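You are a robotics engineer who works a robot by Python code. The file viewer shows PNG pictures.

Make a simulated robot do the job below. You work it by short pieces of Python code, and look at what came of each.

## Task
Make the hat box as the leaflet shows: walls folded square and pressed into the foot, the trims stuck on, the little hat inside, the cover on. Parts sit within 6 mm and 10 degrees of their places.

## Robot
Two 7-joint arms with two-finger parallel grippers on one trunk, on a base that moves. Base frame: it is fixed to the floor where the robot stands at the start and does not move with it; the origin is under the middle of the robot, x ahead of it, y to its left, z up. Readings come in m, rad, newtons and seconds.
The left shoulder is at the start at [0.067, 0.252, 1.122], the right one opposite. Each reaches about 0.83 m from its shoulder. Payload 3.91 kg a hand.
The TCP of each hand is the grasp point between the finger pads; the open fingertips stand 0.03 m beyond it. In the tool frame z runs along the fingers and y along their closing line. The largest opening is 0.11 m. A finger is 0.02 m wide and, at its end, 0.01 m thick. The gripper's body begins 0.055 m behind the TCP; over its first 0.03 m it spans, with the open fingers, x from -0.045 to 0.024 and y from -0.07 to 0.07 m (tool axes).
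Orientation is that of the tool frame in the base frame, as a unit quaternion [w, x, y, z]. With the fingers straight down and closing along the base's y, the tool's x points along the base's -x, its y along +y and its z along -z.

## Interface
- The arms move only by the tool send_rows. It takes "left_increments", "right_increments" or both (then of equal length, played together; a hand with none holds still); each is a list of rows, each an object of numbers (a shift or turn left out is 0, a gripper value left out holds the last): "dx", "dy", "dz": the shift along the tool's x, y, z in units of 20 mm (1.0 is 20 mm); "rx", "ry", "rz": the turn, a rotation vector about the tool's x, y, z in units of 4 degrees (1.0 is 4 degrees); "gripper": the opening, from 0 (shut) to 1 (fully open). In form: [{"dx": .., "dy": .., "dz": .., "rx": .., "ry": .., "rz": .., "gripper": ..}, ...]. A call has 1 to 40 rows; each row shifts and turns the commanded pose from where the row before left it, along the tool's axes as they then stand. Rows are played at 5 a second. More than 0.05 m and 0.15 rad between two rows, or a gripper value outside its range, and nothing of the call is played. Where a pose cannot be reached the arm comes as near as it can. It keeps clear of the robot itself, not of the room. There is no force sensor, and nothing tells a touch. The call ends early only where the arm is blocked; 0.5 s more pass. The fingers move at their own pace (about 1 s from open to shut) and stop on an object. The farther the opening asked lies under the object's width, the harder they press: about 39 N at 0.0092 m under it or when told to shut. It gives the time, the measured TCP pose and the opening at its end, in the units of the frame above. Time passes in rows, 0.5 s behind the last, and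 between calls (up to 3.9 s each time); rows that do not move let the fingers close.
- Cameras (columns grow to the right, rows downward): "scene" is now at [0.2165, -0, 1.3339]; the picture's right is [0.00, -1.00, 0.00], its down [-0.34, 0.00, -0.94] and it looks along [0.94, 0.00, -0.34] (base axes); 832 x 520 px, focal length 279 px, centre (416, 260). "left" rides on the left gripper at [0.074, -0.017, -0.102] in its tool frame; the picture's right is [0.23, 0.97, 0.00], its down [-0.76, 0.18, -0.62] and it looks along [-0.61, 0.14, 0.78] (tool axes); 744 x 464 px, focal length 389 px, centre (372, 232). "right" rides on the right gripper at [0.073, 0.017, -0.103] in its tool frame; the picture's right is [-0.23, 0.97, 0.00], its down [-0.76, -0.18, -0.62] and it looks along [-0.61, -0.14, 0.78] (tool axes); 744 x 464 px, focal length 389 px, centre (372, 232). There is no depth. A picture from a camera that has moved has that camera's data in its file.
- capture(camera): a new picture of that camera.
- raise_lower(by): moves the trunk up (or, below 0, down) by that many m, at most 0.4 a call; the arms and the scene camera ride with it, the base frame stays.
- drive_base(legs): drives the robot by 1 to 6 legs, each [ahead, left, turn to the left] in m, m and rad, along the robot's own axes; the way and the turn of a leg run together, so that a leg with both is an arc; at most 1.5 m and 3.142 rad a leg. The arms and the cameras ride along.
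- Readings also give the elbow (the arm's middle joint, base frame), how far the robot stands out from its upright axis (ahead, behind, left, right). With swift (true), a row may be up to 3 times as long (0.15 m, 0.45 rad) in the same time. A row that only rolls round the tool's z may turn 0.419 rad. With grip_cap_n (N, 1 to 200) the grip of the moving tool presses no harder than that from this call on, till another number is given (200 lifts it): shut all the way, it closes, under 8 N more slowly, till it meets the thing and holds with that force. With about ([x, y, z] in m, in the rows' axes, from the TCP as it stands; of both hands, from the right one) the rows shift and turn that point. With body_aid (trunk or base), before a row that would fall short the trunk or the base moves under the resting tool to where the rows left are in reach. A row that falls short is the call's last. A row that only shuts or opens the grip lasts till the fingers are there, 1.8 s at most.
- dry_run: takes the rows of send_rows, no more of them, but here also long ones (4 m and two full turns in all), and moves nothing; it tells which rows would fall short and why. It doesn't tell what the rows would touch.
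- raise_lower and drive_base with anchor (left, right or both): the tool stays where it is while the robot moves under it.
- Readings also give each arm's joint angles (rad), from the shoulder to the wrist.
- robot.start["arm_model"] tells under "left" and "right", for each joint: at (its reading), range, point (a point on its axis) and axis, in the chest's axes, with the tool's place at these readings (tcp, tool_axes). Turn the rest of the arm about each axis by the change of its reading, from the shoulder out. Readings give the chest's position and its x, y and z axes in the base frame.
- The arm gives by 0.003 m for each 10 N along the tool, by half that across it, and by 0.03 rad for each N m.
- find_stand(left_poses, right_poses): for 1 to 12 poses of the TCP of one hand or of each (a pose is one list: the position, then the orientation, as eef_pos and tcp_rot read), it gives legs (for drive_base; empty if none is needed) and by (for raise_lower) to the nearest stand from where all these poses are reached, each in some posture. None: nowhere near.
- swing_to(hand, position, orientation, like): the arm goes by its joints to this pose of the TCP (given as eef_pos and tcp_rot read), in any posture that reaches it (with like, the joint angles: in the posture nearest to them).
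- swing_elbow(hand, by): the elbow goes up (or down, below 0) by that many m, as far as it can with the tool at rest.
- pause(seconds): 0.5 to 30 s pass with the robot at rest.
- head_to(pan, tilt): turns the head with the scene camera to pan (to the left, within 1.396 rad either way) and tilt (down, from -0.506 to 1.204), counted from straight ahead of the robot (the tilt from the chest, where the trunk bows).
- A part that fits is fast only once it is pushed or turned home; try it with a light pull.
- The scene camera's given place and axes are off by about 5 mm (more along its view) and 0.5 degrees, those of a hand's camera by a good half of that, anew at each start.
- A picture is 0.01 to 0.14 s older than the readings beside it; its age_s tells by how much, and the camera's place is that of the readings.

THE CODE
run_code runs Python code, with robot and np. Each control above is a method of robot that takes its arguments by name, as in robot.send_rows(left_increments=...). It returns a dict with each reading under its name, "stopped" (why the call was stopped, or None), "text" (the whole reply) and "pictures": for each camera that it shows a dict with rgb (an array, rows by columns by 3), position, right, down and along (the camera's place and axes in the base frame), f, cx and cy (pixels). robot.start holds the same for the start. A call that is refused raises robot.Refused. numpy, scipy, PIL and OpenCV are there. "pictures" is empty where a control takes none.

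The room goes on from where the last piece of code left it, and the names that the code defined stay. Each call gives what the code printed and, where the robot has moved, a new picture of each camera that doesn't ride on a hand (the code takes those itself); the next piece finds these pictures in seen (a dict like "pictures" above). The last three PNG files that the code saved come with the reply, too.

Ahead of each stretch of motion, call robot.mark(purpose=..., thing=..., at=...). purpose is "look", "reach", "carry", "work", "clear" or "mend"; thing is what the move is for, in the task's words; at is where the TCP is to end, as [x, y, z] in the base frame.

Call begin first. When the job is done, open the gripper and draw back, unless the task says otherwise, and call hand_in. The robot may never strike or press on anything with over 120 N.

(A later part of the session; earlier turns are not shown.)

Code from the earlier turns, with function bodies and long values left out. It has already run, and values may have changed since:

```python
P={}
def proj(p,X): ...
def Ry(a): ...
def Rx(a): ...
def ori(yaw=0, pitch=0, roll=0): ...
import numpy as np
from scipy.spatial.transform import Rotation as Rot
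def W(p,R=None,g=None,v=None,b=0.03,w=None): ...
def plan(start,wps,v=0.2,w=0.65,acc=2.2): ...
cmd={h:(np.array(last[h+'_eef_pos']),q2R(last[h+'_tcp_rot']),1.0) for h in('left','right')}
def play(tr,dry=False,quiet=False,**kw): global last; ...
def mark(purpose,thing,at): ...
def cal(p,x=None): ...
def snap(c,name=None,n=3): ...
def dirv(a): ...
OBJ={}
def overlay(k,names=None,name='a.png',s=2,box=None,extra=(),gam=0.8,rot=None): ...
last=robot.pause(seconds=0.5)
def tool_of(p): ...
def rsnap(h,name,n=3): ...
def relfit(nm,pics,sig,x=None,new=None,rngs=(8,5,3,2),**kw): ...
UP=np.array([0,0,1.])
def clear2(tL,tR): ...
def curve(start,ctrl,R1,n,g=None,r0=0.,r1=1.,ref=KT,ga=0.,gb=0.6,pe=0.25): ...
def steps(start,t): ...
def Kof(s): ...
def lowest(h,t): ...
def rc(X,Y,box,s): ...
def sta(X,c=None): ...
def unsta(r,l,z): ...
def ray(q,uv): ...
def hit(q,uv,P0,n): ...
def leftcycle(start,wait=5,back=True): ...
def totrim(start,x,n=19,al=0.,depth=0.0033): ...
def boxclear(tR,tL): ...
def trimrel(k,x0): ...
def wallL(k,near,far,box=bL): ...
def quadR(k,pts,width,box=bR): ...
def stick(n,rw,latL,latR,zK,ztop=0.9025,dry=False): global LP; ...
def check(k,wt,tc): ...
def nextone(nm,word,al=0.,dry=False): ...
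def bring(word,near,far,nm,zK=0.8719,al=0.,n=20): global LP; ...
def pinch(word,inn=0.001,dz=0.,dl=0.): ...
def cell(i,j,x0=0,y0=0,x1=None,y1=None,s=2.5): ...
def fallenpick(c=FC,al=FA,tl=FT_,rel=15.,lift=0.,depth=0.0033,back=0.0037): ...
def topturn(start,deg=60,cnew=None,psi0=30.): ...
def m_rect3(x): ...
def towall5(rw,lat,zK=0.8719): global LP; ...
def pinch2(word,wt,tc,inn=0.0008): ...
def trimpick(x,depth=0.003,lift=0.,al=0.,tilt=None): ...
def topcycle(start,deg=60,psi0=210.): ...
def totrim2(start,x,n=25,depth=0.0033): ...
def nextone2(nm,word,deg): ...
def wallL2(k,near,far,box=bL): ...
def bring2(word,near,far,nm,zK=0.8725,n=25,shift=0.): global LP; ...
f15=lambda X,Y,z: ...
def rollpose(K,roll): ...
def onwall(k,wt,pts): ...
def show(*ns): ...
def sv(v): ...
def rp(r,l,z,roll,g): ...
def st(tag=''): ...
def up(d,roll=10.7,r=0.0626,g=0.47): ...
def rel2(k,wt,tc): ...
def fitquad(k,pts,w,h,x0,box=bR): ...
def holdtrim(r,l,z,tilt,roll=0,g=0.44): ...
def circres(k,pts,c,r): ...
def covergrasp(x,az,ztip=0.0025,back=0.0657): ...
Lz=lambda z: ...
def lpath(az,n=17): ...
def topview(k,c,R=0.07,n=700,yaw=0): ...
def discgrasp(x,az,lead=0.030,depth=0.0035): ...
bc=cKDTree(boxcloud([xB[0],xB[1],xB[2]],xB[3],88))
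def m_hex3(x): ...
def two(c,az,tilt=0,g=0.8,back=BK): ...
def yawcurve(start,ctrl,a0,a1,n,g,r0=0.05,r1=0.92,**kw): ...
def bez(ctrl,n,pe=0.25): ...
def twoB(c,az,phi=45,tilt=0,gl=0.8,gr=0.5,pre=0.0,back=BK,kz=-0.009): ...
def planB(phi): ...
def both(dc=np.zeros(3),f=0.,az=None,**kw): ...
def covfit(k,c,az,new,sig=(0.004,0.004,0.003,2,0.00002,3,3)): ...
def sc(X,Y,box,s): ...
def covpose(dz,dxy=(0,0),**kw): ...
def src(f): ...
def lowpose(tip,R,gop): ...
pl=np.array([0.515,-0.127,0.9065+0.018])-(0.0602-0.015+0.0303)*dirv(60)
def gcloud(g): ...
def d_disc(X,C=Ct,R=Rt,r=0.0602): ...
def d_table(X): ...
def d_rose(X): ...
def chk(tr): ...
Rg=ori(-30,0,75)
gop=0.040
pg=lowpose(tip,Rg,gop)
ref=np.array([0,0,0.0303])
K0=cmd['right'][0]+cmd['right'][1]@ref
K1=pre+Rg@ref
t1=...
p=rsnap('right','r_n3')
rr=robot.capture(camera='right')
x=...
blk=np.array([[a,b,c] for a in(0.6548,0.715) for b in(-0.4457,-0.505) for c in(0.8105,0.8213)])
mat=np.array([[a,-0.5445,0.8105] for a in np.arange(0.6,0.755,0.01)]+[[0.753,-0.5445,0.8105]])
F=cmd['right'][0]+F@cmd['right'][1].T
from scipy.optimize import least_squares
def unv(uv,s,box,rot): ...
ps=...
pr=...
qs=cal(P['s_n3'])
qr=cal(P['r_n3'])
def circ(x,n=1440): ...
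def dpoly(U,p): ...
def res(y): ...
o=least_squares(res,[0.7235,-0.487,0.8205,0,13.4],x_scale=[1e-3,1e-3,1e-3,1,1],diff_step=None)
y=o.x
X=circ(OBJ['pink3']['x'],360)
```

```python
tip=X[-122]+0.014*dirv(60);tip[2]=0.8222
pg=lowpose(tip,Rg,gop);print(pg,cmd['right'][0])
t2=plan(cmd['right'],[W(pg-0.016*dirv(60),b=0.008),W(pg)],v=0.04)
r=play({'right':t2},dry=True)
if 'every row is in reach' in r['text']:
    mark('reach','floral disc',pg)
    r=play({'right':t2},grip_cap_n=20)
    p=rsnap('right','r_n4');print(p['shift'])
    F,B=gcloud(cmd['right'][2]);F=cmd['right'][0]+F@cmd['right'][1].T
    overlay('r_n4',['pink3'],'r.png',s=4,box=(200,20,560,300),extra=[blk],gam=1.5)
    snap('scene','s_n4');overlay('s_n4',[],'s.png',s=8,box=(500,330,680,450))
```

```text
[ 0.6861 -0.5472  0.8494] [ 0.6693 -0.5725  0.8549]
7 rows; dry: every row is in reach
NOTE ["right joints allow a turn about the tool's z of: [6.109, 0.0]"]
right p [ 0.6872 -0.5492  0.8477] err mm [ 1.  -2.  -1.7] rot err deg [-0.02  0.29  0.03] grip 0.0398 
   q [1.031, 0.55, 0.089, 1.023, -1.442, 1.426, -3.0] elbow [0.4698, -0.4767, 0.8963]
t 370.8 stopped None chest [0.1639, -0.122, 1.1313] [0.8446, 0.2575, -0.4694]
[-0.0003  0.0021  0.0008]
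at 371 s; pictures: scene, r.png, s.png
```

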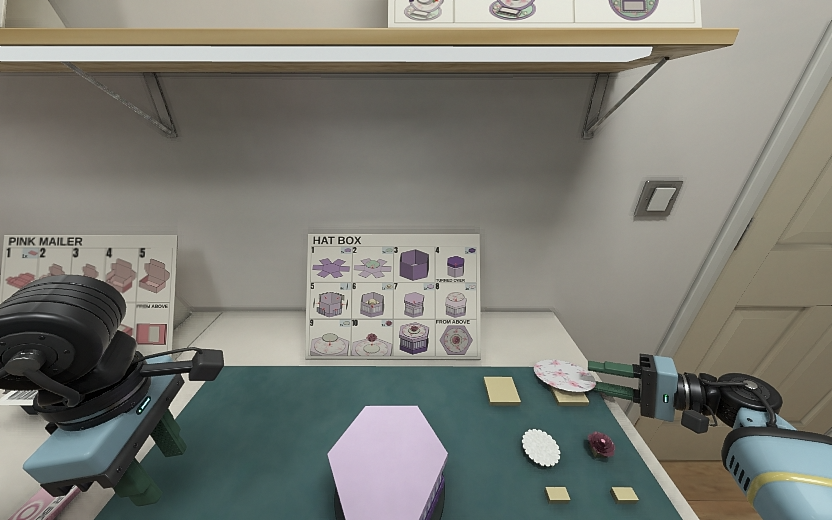

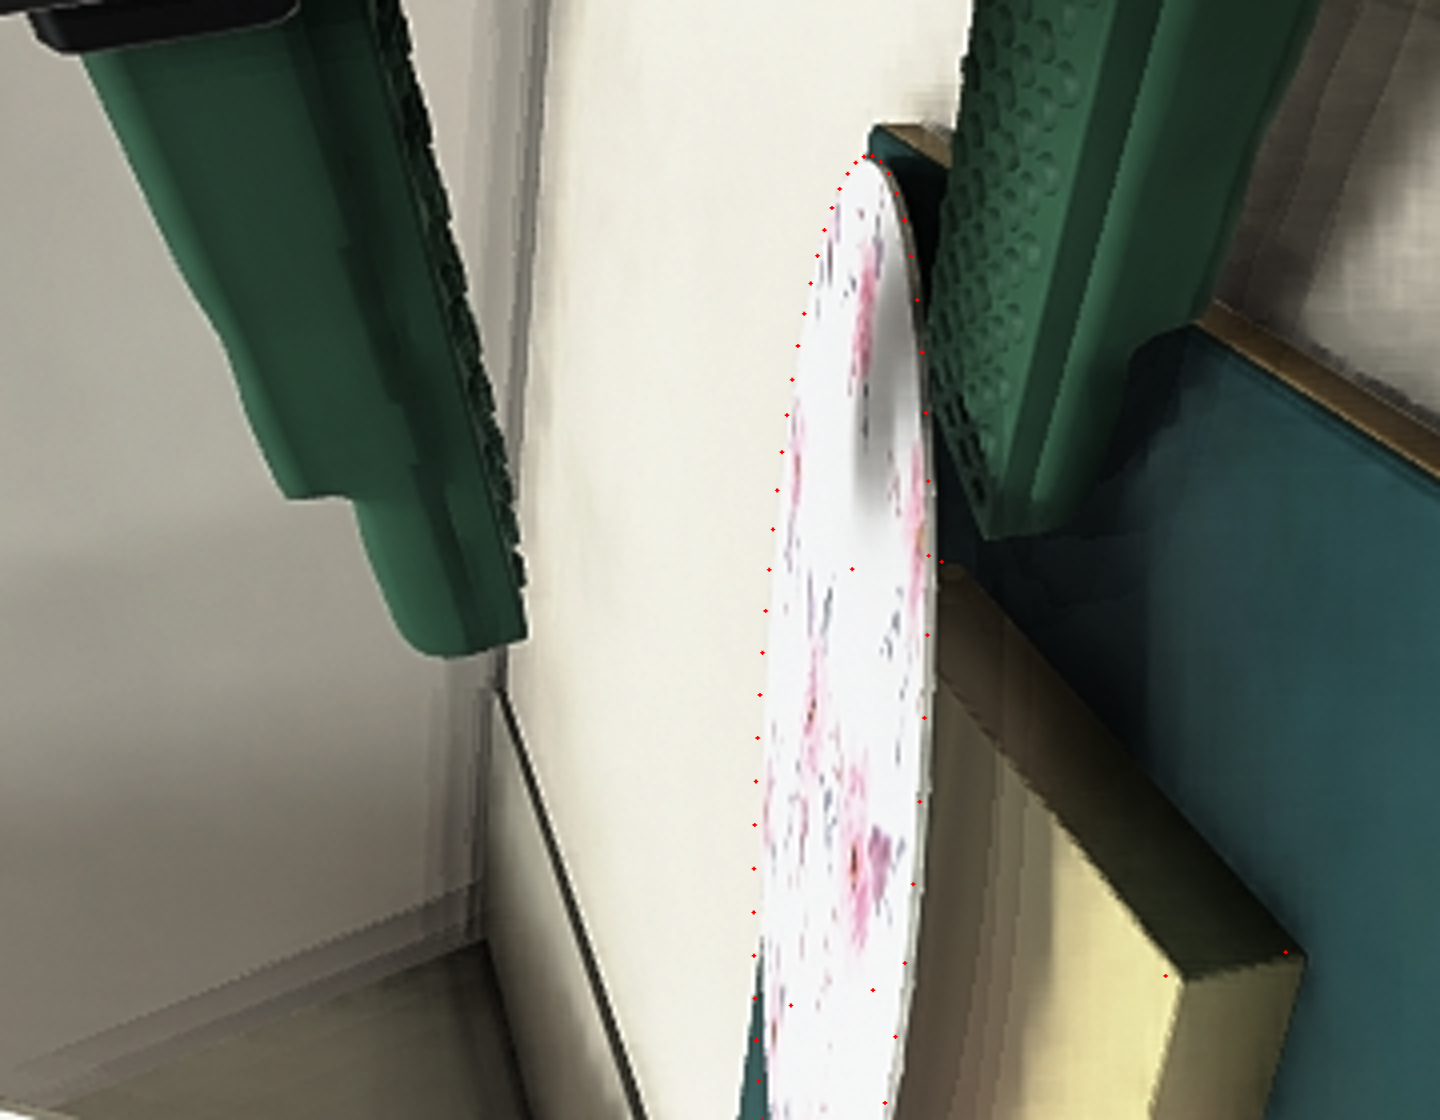

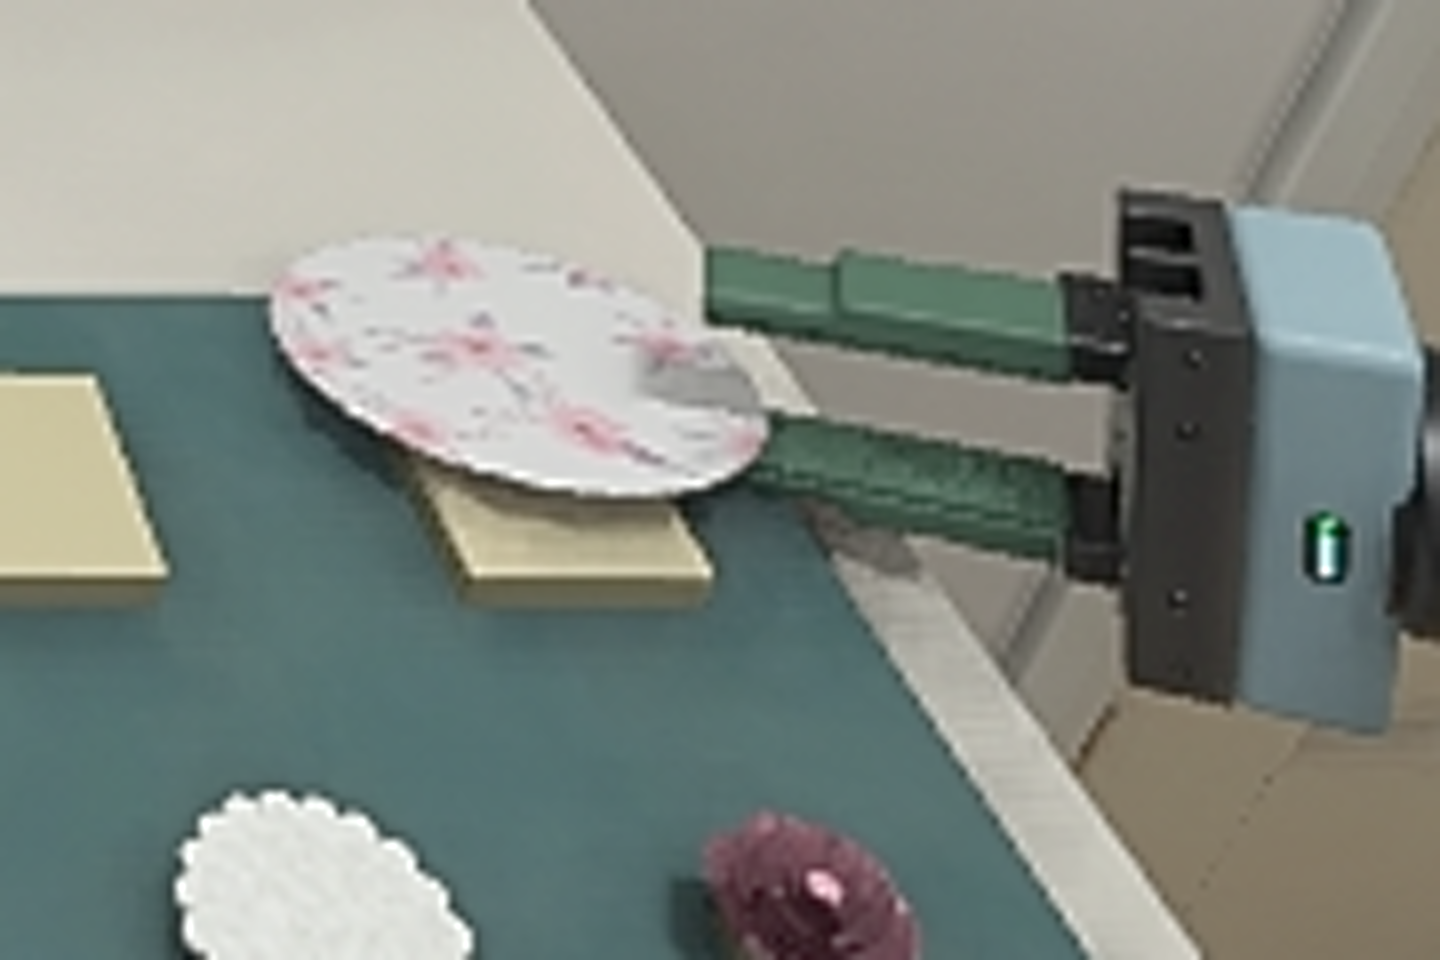

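```python
g0=gop/0.11
tr=[(pg+0.001*k*UP,Rg,g) for k,g in enumerate([g0*0.75,g0*0.5,g0*0.25,0,0,0],1)]
mark('reach','floral disc',tr[-1][0])
r=play({'right':tr})
print(last['right_grip_width'])
p=rsnap('right','r_n5')
overlay('r_n5',[],'r.png',s=2,gam=1.2)
snap('scene','s_n5');overlay('s_n5',[],'s.png',s=8,box=(500,330,680,450))
```

```text
NOTE ["right joints allow a turn about the tool's z of: [6.109, 0.0]"]
right p [ 0.6874 -0.5504  0.8541] err mm [ 1.3 -3.3 -1.3] rot err deg [-0.16  0.35  0.03] grip 0.0006 
   q [1.033, 0.557, 0.089, 1.038, -1.44, 1.428, -2.981] elbow [0.4697, -0.4776, 0.8987]
t 372.4 stopped None chest [0.1639, -0.122, 1.1313] [0.8446, 0.2575, -0.4694]
0.0006
at 372 s; pictures: scene, r.png, s.png
```

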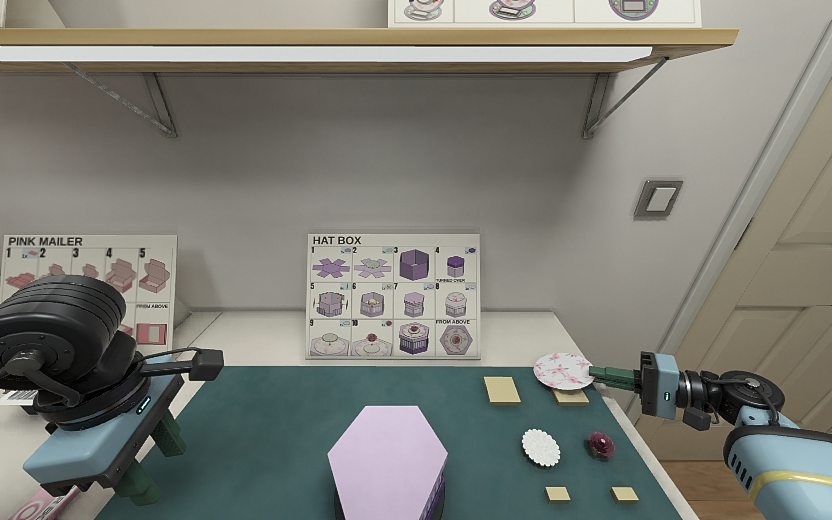

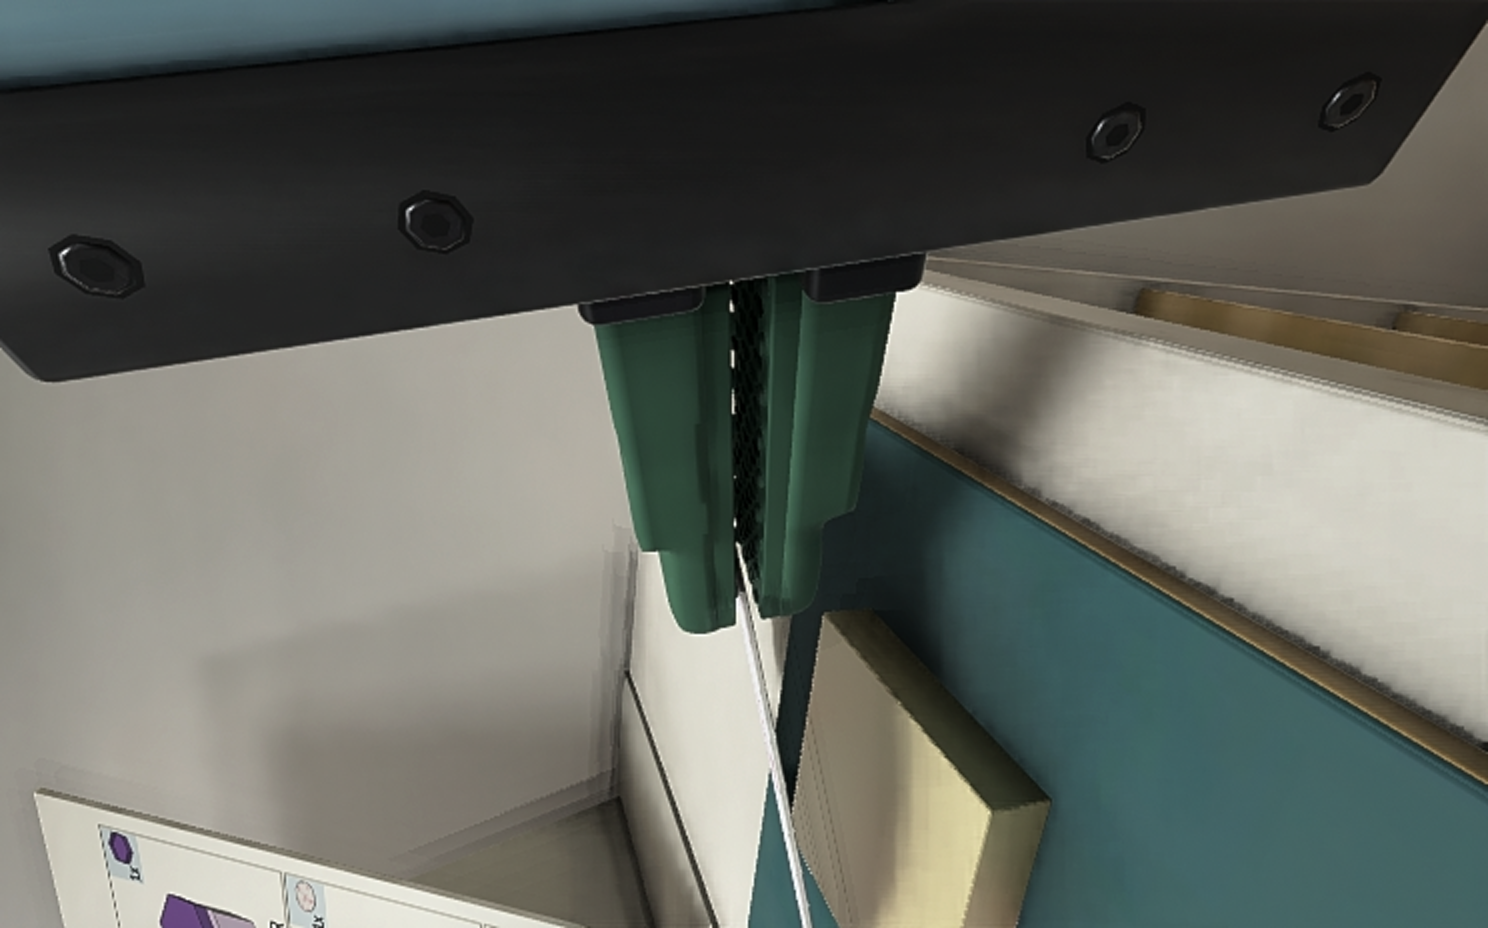

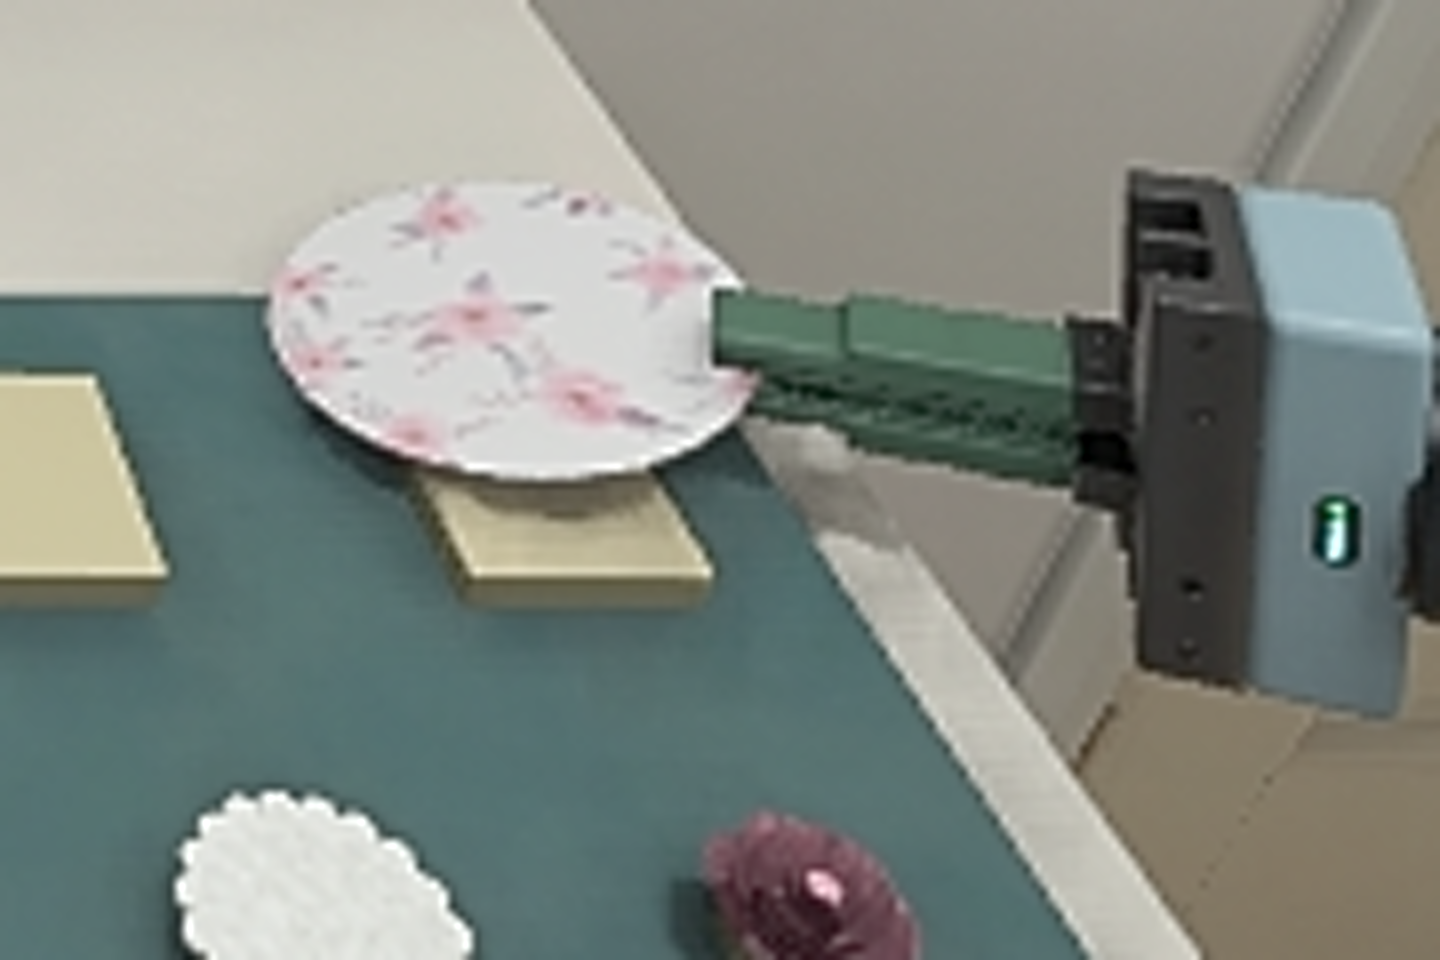

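```python
def discfit(ps,pr,ks,kr,x0,off=(0,0,-0.0019)):
    qs=cal(P[ks]);qr=cal(P[kr])
    def res(y):
        x=[y[0],y[1],y[2],0.0602,y[3],y[4]];X=circ(x)
        Us=proj(qs,X+np.array(off));Ur=proj(qr,X)
        return np.r_[[dpoly(Us,a) for a in ps],[np.linalg.norm(Ur-a,axis=1).min()*np.sign(dpoly(Ur,a)) if False else dpoly(Ur,a) for a in pr]]
    o=least_squares(res,x0,x_scale=[1e-3,1e-3,1e-3,1,1]);print(o.x,o.fun.round(2));y=o.x
    return np.array([y[0],y[1],y[2],0.0602,y[3],y[4]])
ps=[unv(a,8,(500,330,680,450),False) for a in[(268,315),(330,218),(480,180),(620,203),(740,280),(745,412),(660,462),(540,478),(420,460),(320,400)]]
pr=[unv(a,2,(0,0,744,464),True) for a in[(740,590),(762,700),(780,800),(803,920)]]
x=discfit(ps,pr,'s_n5','r_n5',[0.72,-0.485,0.832,-17,12])
OBJ['pink3']['x']=x
p,R,g=cmd['right'];nn=(Rx(x[4])@Ry(x[5]))[:,2]
print('in tool',R.T@(x[:3]-p),'normal',R.T@nn)
X=circ(x,360);print('lowest',X[X[:,2].argmin()])
for c in blk[1::2]: print(c,(x[:3]-c)@nn)
overlay('r_n5',['pink3'],'r.png',s=6,box=(280,0,480,220),gam=0.7)
overlay('s_n5',['pink3'],'s.png',s=8,box=(500,330,680,450))
```

```text
[  0.7257  -0.4869   0.8312 -16.0283  12.7328] [ 0.25  0.45  0.37 -0.   -0.24  0.39  0.19  0.06  0.25 -0.46  0.2   0.23 -0.59 -0.27]
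in tool [-0.0041 -0.0048  0.0758] normal [-0.0562  0.9944  0.0891]
lowest [ 0.761  -0.4429  0.8102]
[ 0.6548 -0.4457  0.8213] 0.013764124649754017
[ 0.6548 -0.505   0.8213] 0.02973488376674931
[ 0.715  -0.4457  0.8213] 0.0004958098415987341
[ 0.715  -0.505   0.8213] 0.016466568958594024
at 372 s; pictures: r.png, s.png
```

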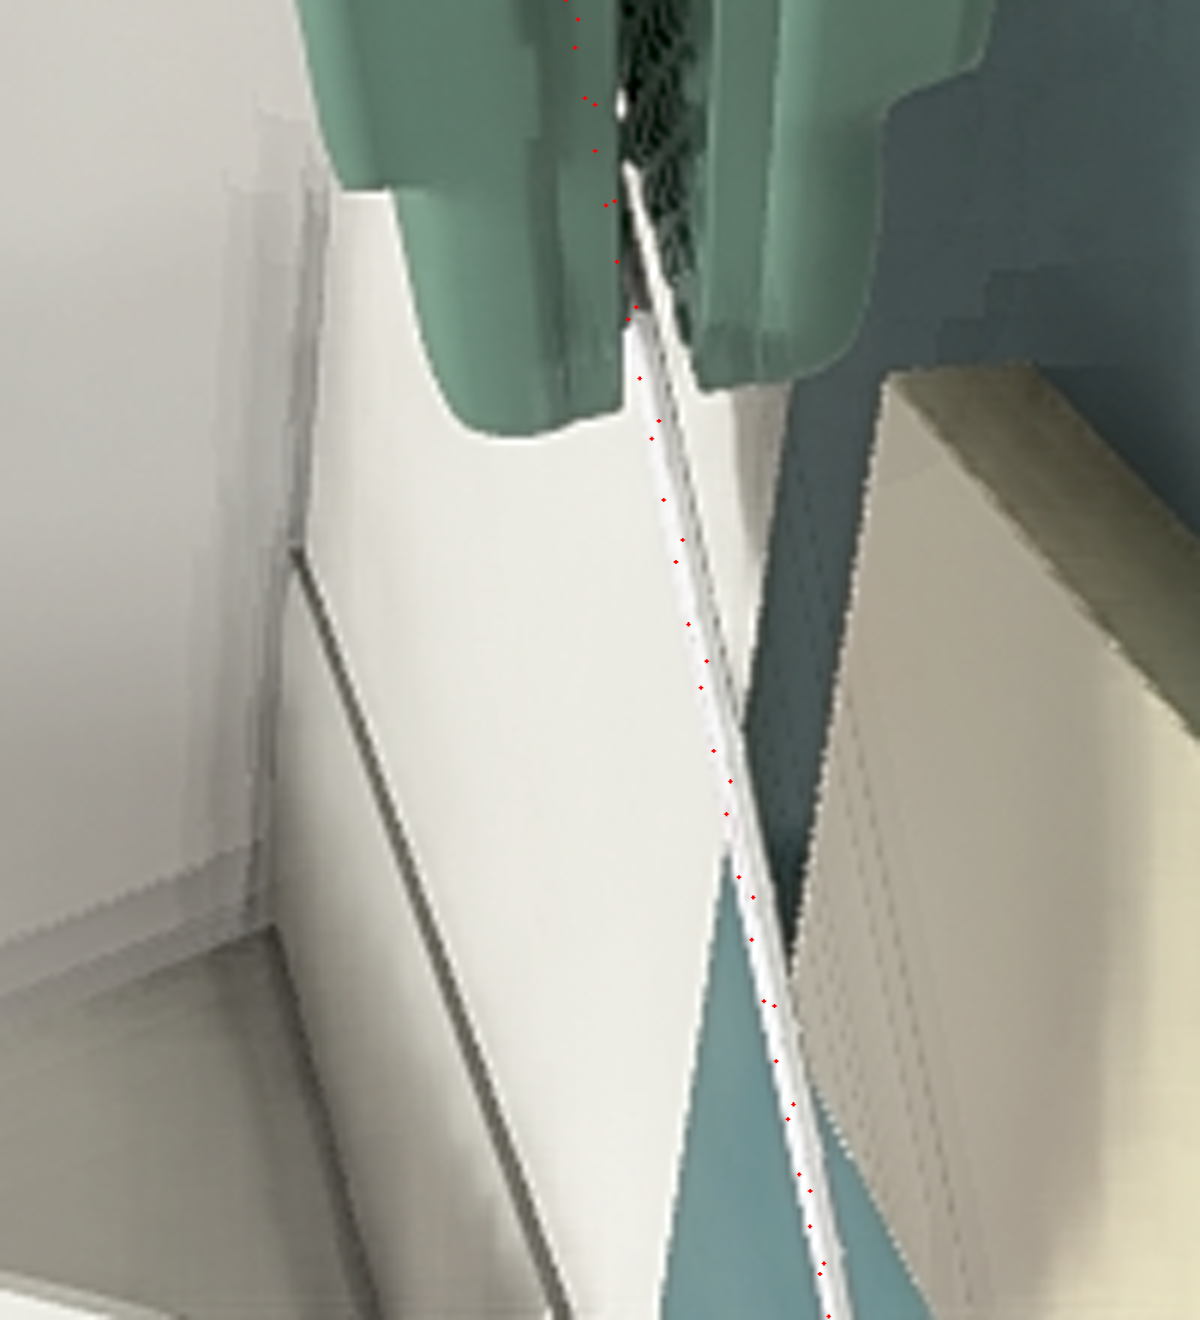

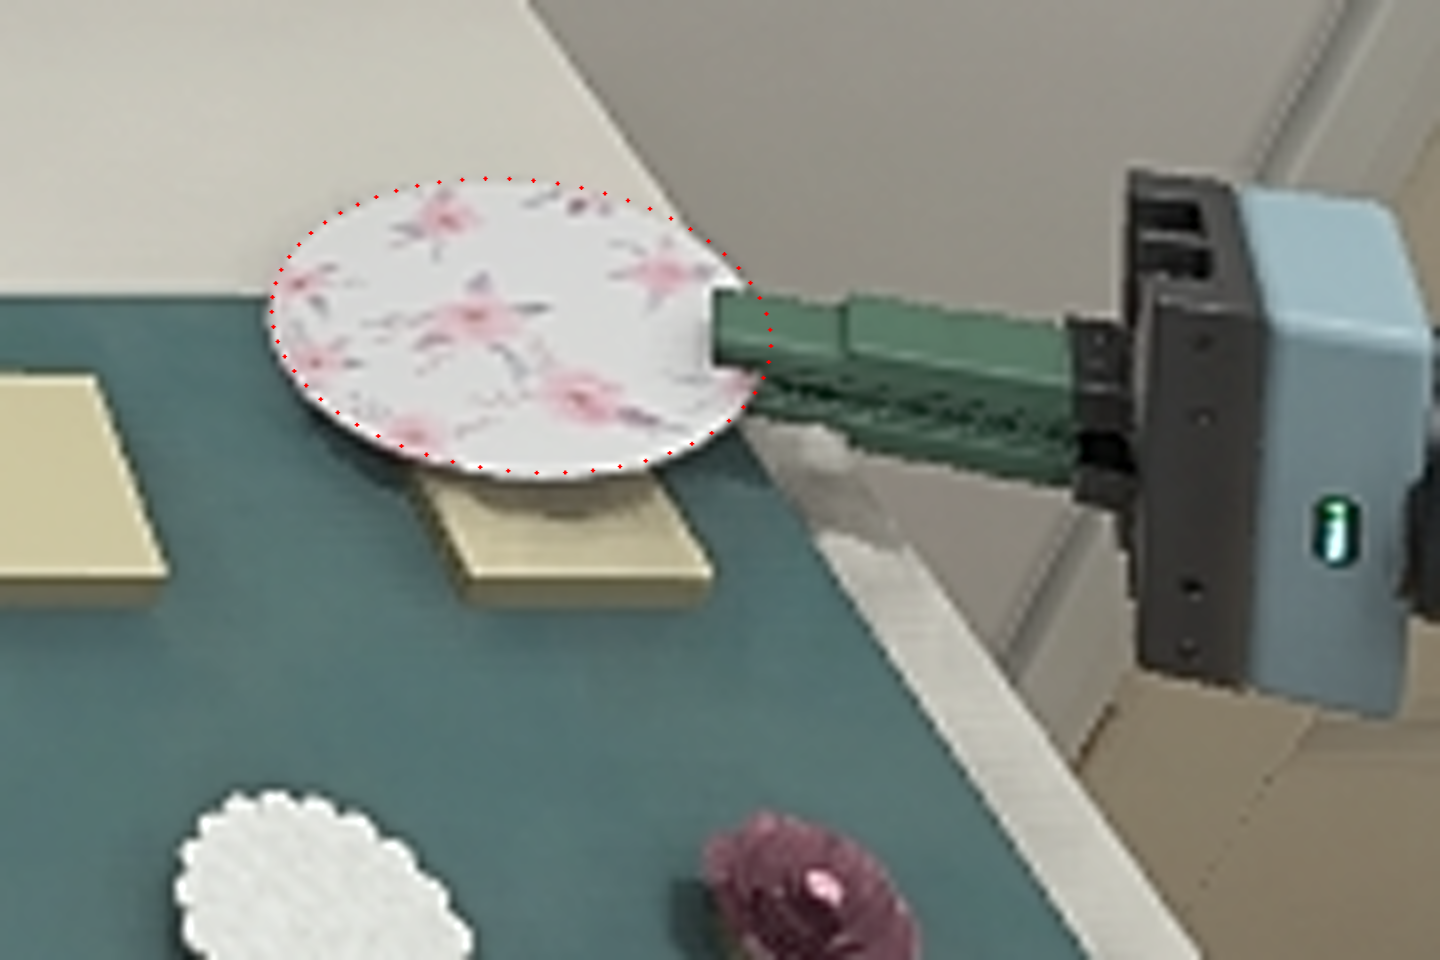

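```python
p0,R0,_=cmd['right'];K0=p0+R0@ref
R1=ori(-30,0,84)
t3=curve(cmd['right'],[K0+[0,0.002,0.03]],R1,6,g=0.,ref=ref)
r=play({'right':t3},dry=True)
if 'every row is in reach' in r['text']:
    mark('carry','floral disc',pl)
    r=play({'right':t3},grip_cap_n=200)
    print(last['right_grip_width'])
    p=rsnap('right','r_n6')
    overlay('r_n6',[],'r.png',s=2,gam=1.2)
    snap('scene','s_n6');overlay('s_n6',[],'s.png',s=8,box=(500,310,680,430))
```

```text
6 rows; dry: every row is in reach
NOTE ["right joints allow a turn about the tool's z of: [6.283, 0.0]"]
right p [ 0.6873 -0.5497  0.8803] err mm [ 1.6 -3.8 -0.4] rot err deg [-0.01  0.06 -0.09] grip 0.0 
   q [1.03, 0.51, 0.185, 1.035, -1.368, 1.463, -3.005] elbow [0.4702, -0.4667, 0.8892]
t 374.1 stopped None chest [0.1639, -0.1221, 1.1312] [0.8445, 0.2575, -0.4695]
0.0
at 374 s; pictures: scene, r.png, s.png
```

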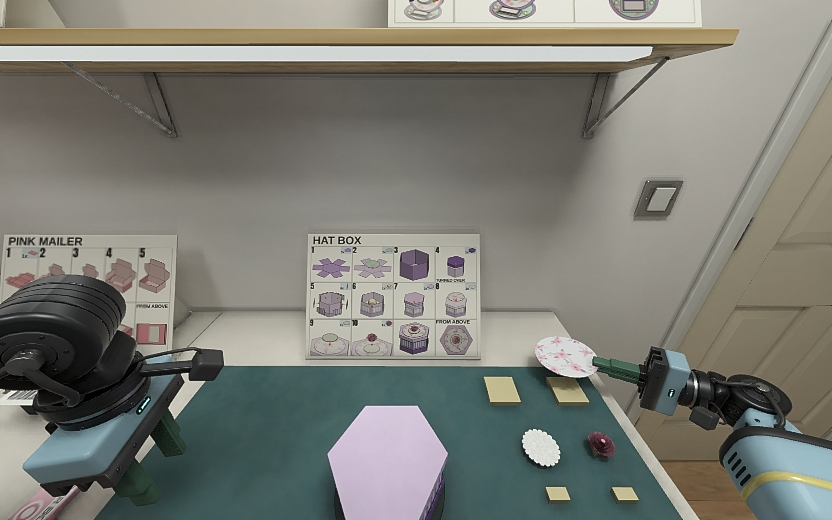

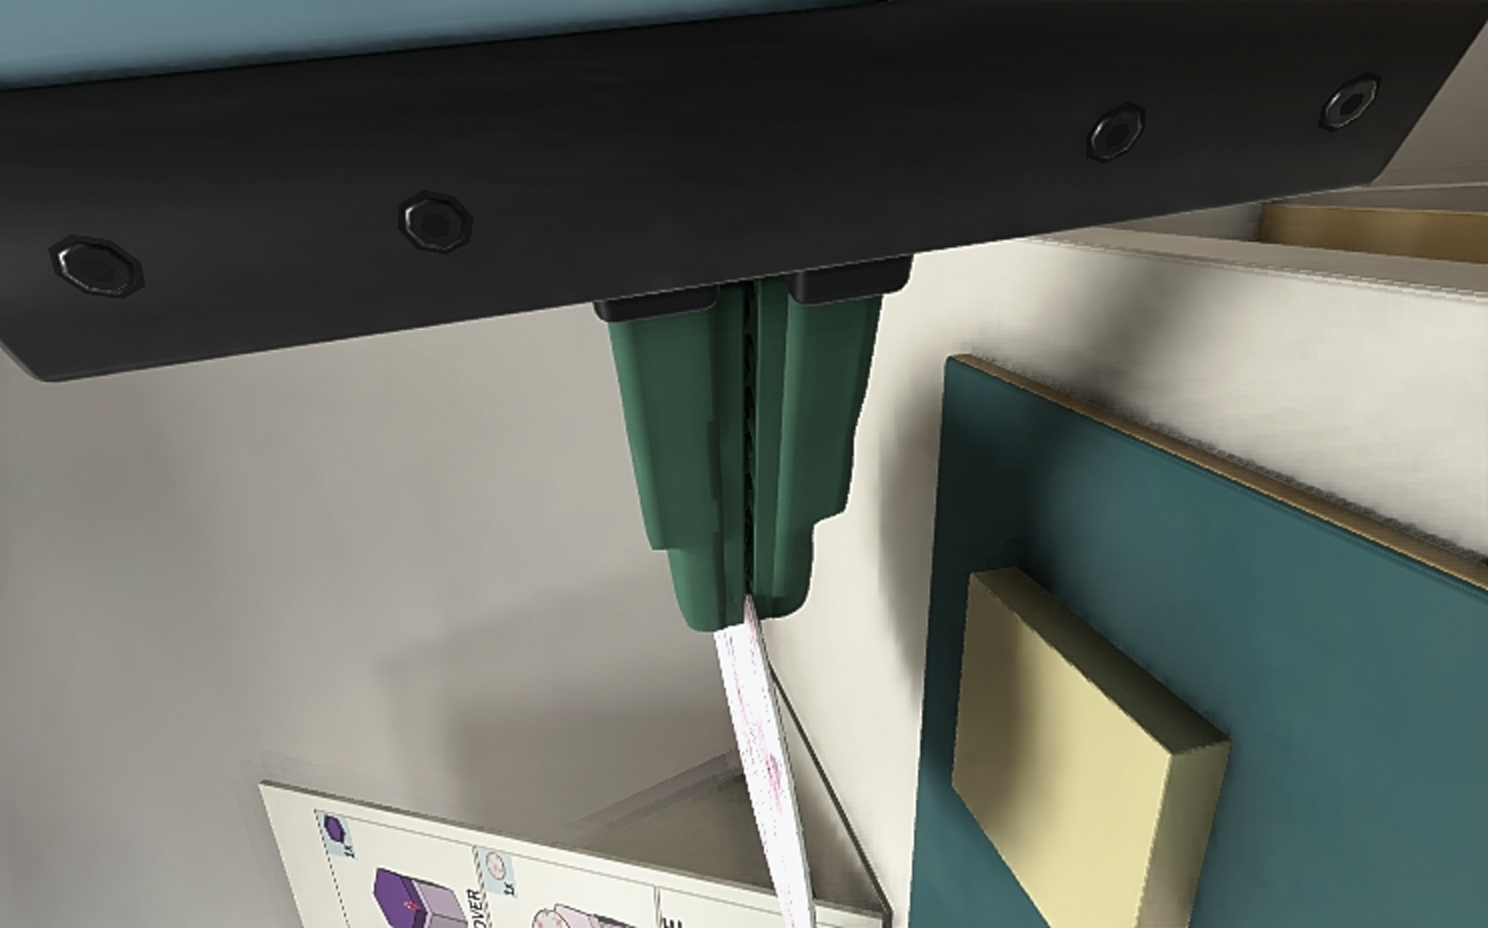

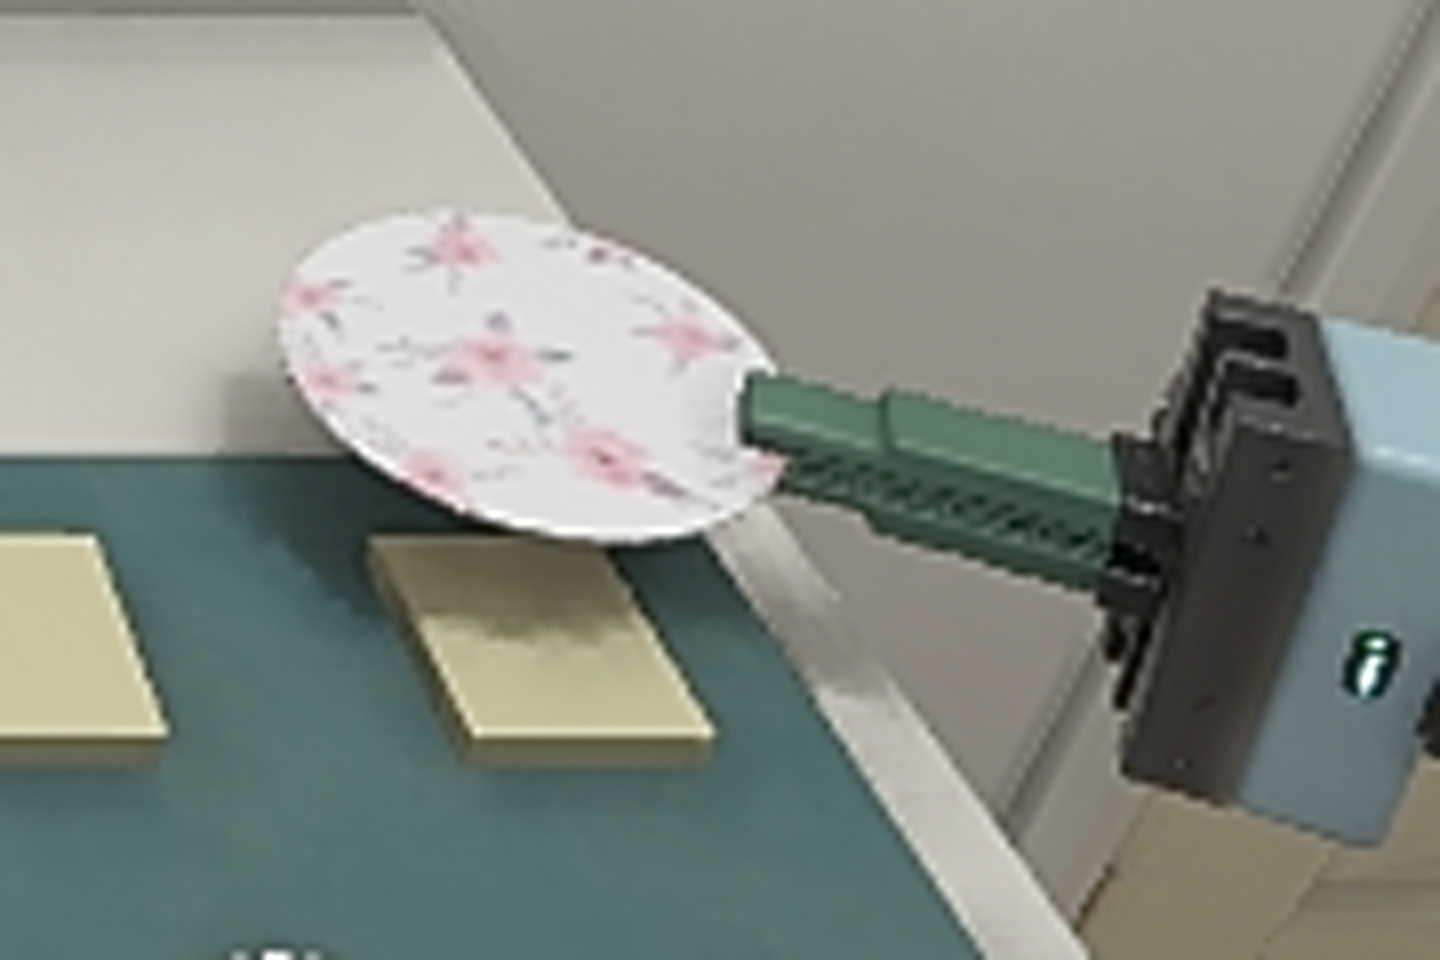

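```python
p=rsnap('right','r_n6');print(p['shift']);snap('scene','s_n6')
ps=[unv(a,8,(500,310,680,430),False) for a in[(279,330),(330,240),(460,211),(620,247),(770,362),(778,482),(710,530),(620,544),(480,522),(350,450)]]
pr=[unv(a,2,(0,0,744,464),True) for a in[(716,635),(732,700),(755,800),(785,920),(768,700),(789,800),(810,920)]]
x=discfit(ps,pr,'s_n6','r_n6',[0.725,-0.485,0.873,-5,3],off=-p['shift']*np.array([0,0,1])+[0,0,-0.001])
OBJ['pink3']['x']=x
pc,R,g=cmd['right'];nn=(Rx(x[4])@Ry(x[5]))[:,2]
print('in tool',R.T@(x[:3]-pc),'normal',R.T@nn)
a,Ra=tool_of(P['r_n6']);print(a,pc,Rot.from_matrix(Ra@R.T).as_rotvec(degrees=True))
overlay('r_n6',['pink3'],'r.png',s=6,box=(280,0,480,220),gam=1.5)
overlay('s_n6',['pink3'],'s.png',s=8,box=(500,310,680,430))
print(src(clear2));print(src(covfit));print(OBJ['cover']['x'])
```

```text
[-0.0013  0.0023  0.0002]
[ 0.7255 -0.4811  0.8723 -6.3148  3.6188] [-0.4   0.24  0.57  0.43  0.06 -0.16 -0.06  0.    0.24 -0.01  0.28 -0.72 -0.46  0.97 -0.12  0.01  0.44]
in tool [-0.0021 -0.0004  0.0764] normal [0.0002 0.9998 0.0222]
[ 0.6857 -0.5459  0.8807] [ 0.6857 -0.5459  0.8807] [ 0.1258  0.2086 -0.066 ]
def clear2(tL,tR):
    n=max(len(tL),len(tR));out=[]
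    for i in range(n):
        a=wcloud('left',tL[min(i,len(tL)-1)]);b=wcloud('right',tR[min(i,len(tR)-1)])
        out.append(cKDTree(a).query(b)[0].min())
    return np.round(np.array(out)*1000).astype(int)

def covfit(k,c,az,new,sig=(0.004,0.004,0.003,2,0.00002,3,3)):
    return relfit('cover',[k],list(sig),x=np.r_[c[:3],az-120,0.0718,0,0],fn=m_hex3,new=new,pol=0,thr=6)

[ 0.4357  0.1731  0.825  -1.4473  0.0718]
at 374 s; pictures: r.png, s.png
```

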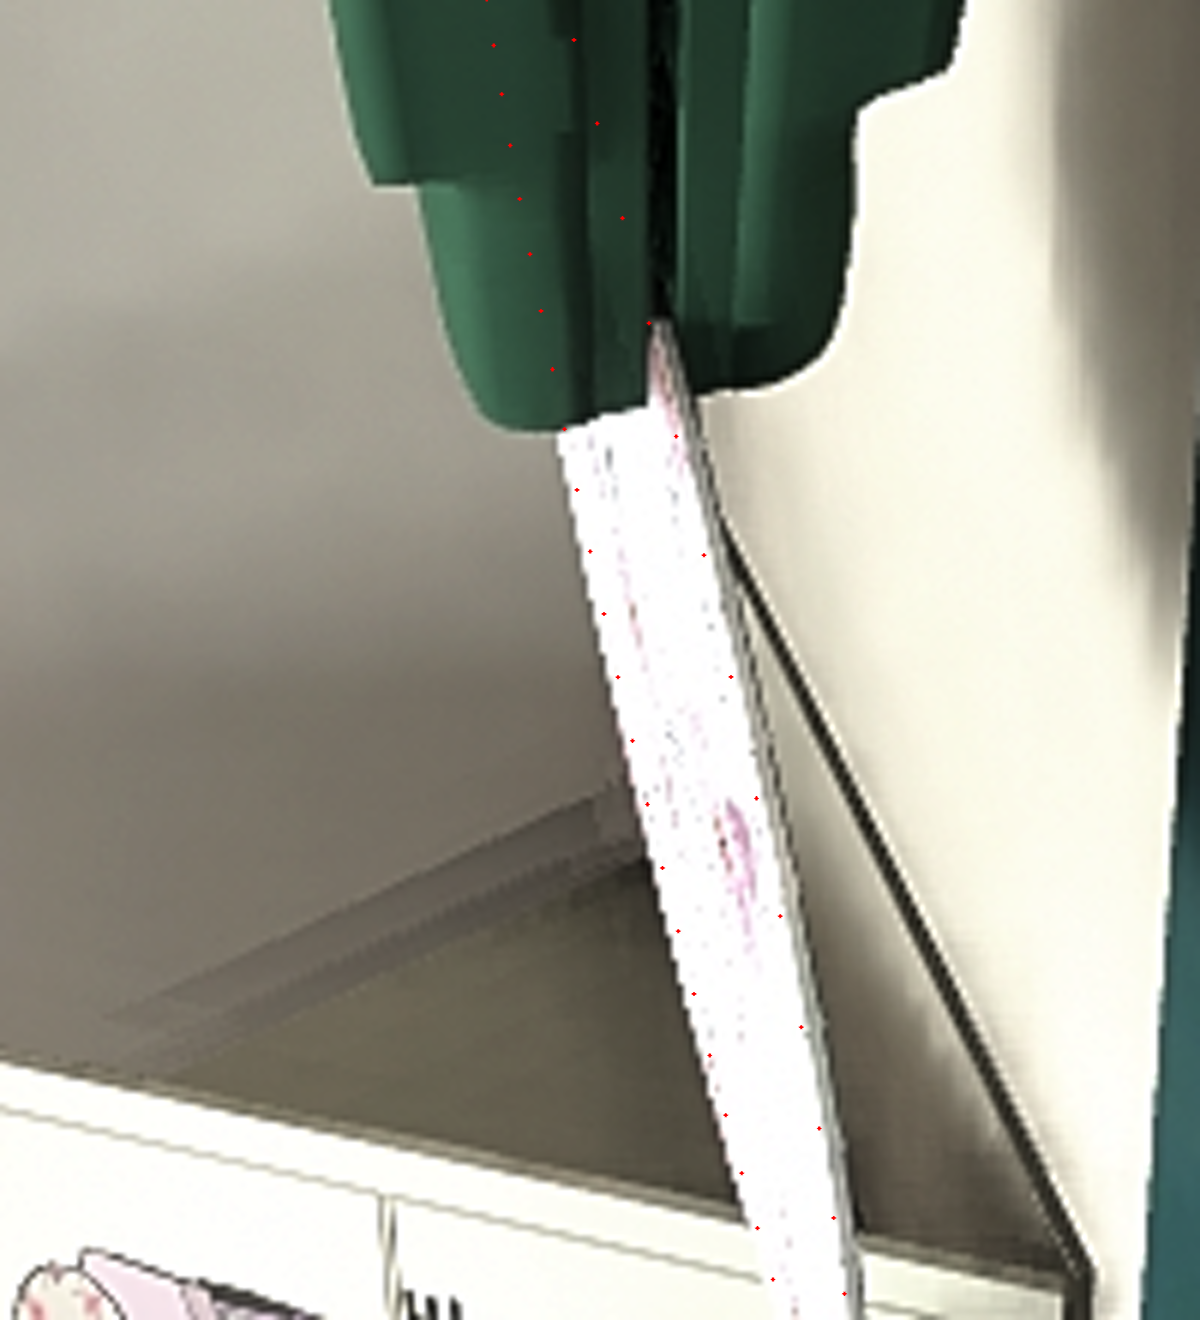

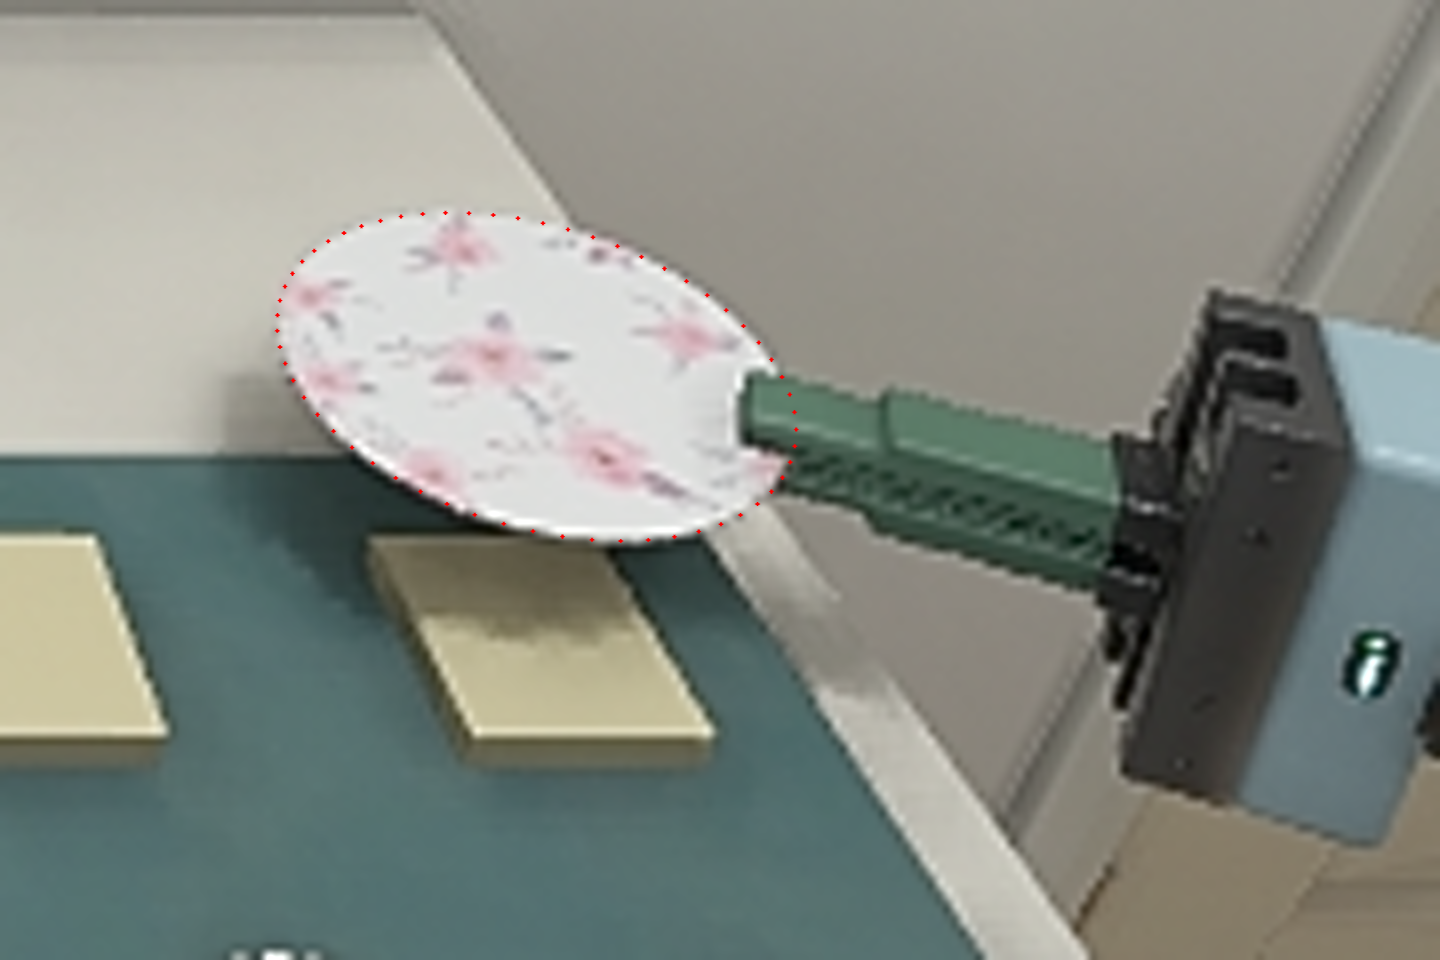

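```python
DT=np.array([-0.002,0,0.0764])
TH=8.5;Rp=ori(-30,0,90-TH)
CC=np.array([0.515,-0.127,0.9065])
Cp=CC+UP*(0.0005+0.0602*np.sin(np.radians(TH)))
pl=Cp-Rp@DT;ph=pl+0.012*UP
p0,R0,_=cmd['right'];K0=p0+R0@DT;K1=ph+Rp@DT
t4=curve(cmd['right'],[K0+[-0.02,0.02,0.11],K1+[0.03,-0.09,0.06],K1],Rp,15,g=0.,ref=DT)
for p,R,g in t4:
    F,B=gcloud(g);F=p+F@R.T;B=p+B@R.T;c=p+R@DT
    print(p.round(3),'disc c',c.round(3),'low body %.3f'%B[:,2].min(),'box %.3f'%bc.query(np.r_[F,B])[0].min())
print(steps(cmd['right'],t4))
r=play({'right':t4},dry=True)
```

```text
[ 0.684 -0.544  0.888] disc c [ 0.724 -0.48   0.879] low body 0.836 box 0.354
[ 0.68  -0.539  0.901] disc c [ 0.72  -0.475  0.893] low body 0.850 box 0.347
[ 0.672 -0.528  0.919] disc c [ 0.711 -0.463  0.91 ] low body 0.868 box 0.334
[ 0.657 -0.507  0.937] disc c [ 0.697 -0.442  0.929] low body 0.887 box 0.309
[ 0.639 -0.48   0.952] disc c [ 0.678 -0.415  0.943] low body 0.902 box 0.279
[ 0.618 -0.448  0.964] disc c [ 0.658 -0.384  0.954] low body 0.913 box 0.243
[ 0.596 -0.413  0.971] disc c [ 0.635 -0.349  0.962] low body 0.921 box 0.205
[ 0.573 -0.376  0.975] disc c [ 0.612 -0.312  0.965] low body 0.925 box 0.165
[ 0.55  -0.338  0.976] disc c [ 0.59  -0.274  0.966] low body 0.926 box 0.125
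[ 0.529 -0.301  0.973] disc c [ 0.568 -0.236  0.963] low body 0.924 box 0.088
[ 0.509 -0.265  0.967] disc c [ 0.549 -0.201  0.957] low body 0.918 box 0.058
[ 0.493 -0.233  0.959] disc c [ 0.533 -0.169  0.948] low body 0.909 box 0.041
[ 0.483 -0.211  0.95 ] disc c [ 0.522 -0.146  0.939] low body 0.901 box 0.031
[ 0.478 -0.197  0.943] disc c [ 0.517 -0.133  0.932] low body 0.894 box 0.024
[ 0.475 -0.191  0.939] disc c [ 0.515 -0.127  0.928] low body 0.890 box 0.020
(np.float64(0.0441), 0.003)
15 rows; dry: every row is in reach
at 374 s; pictures: scene
```

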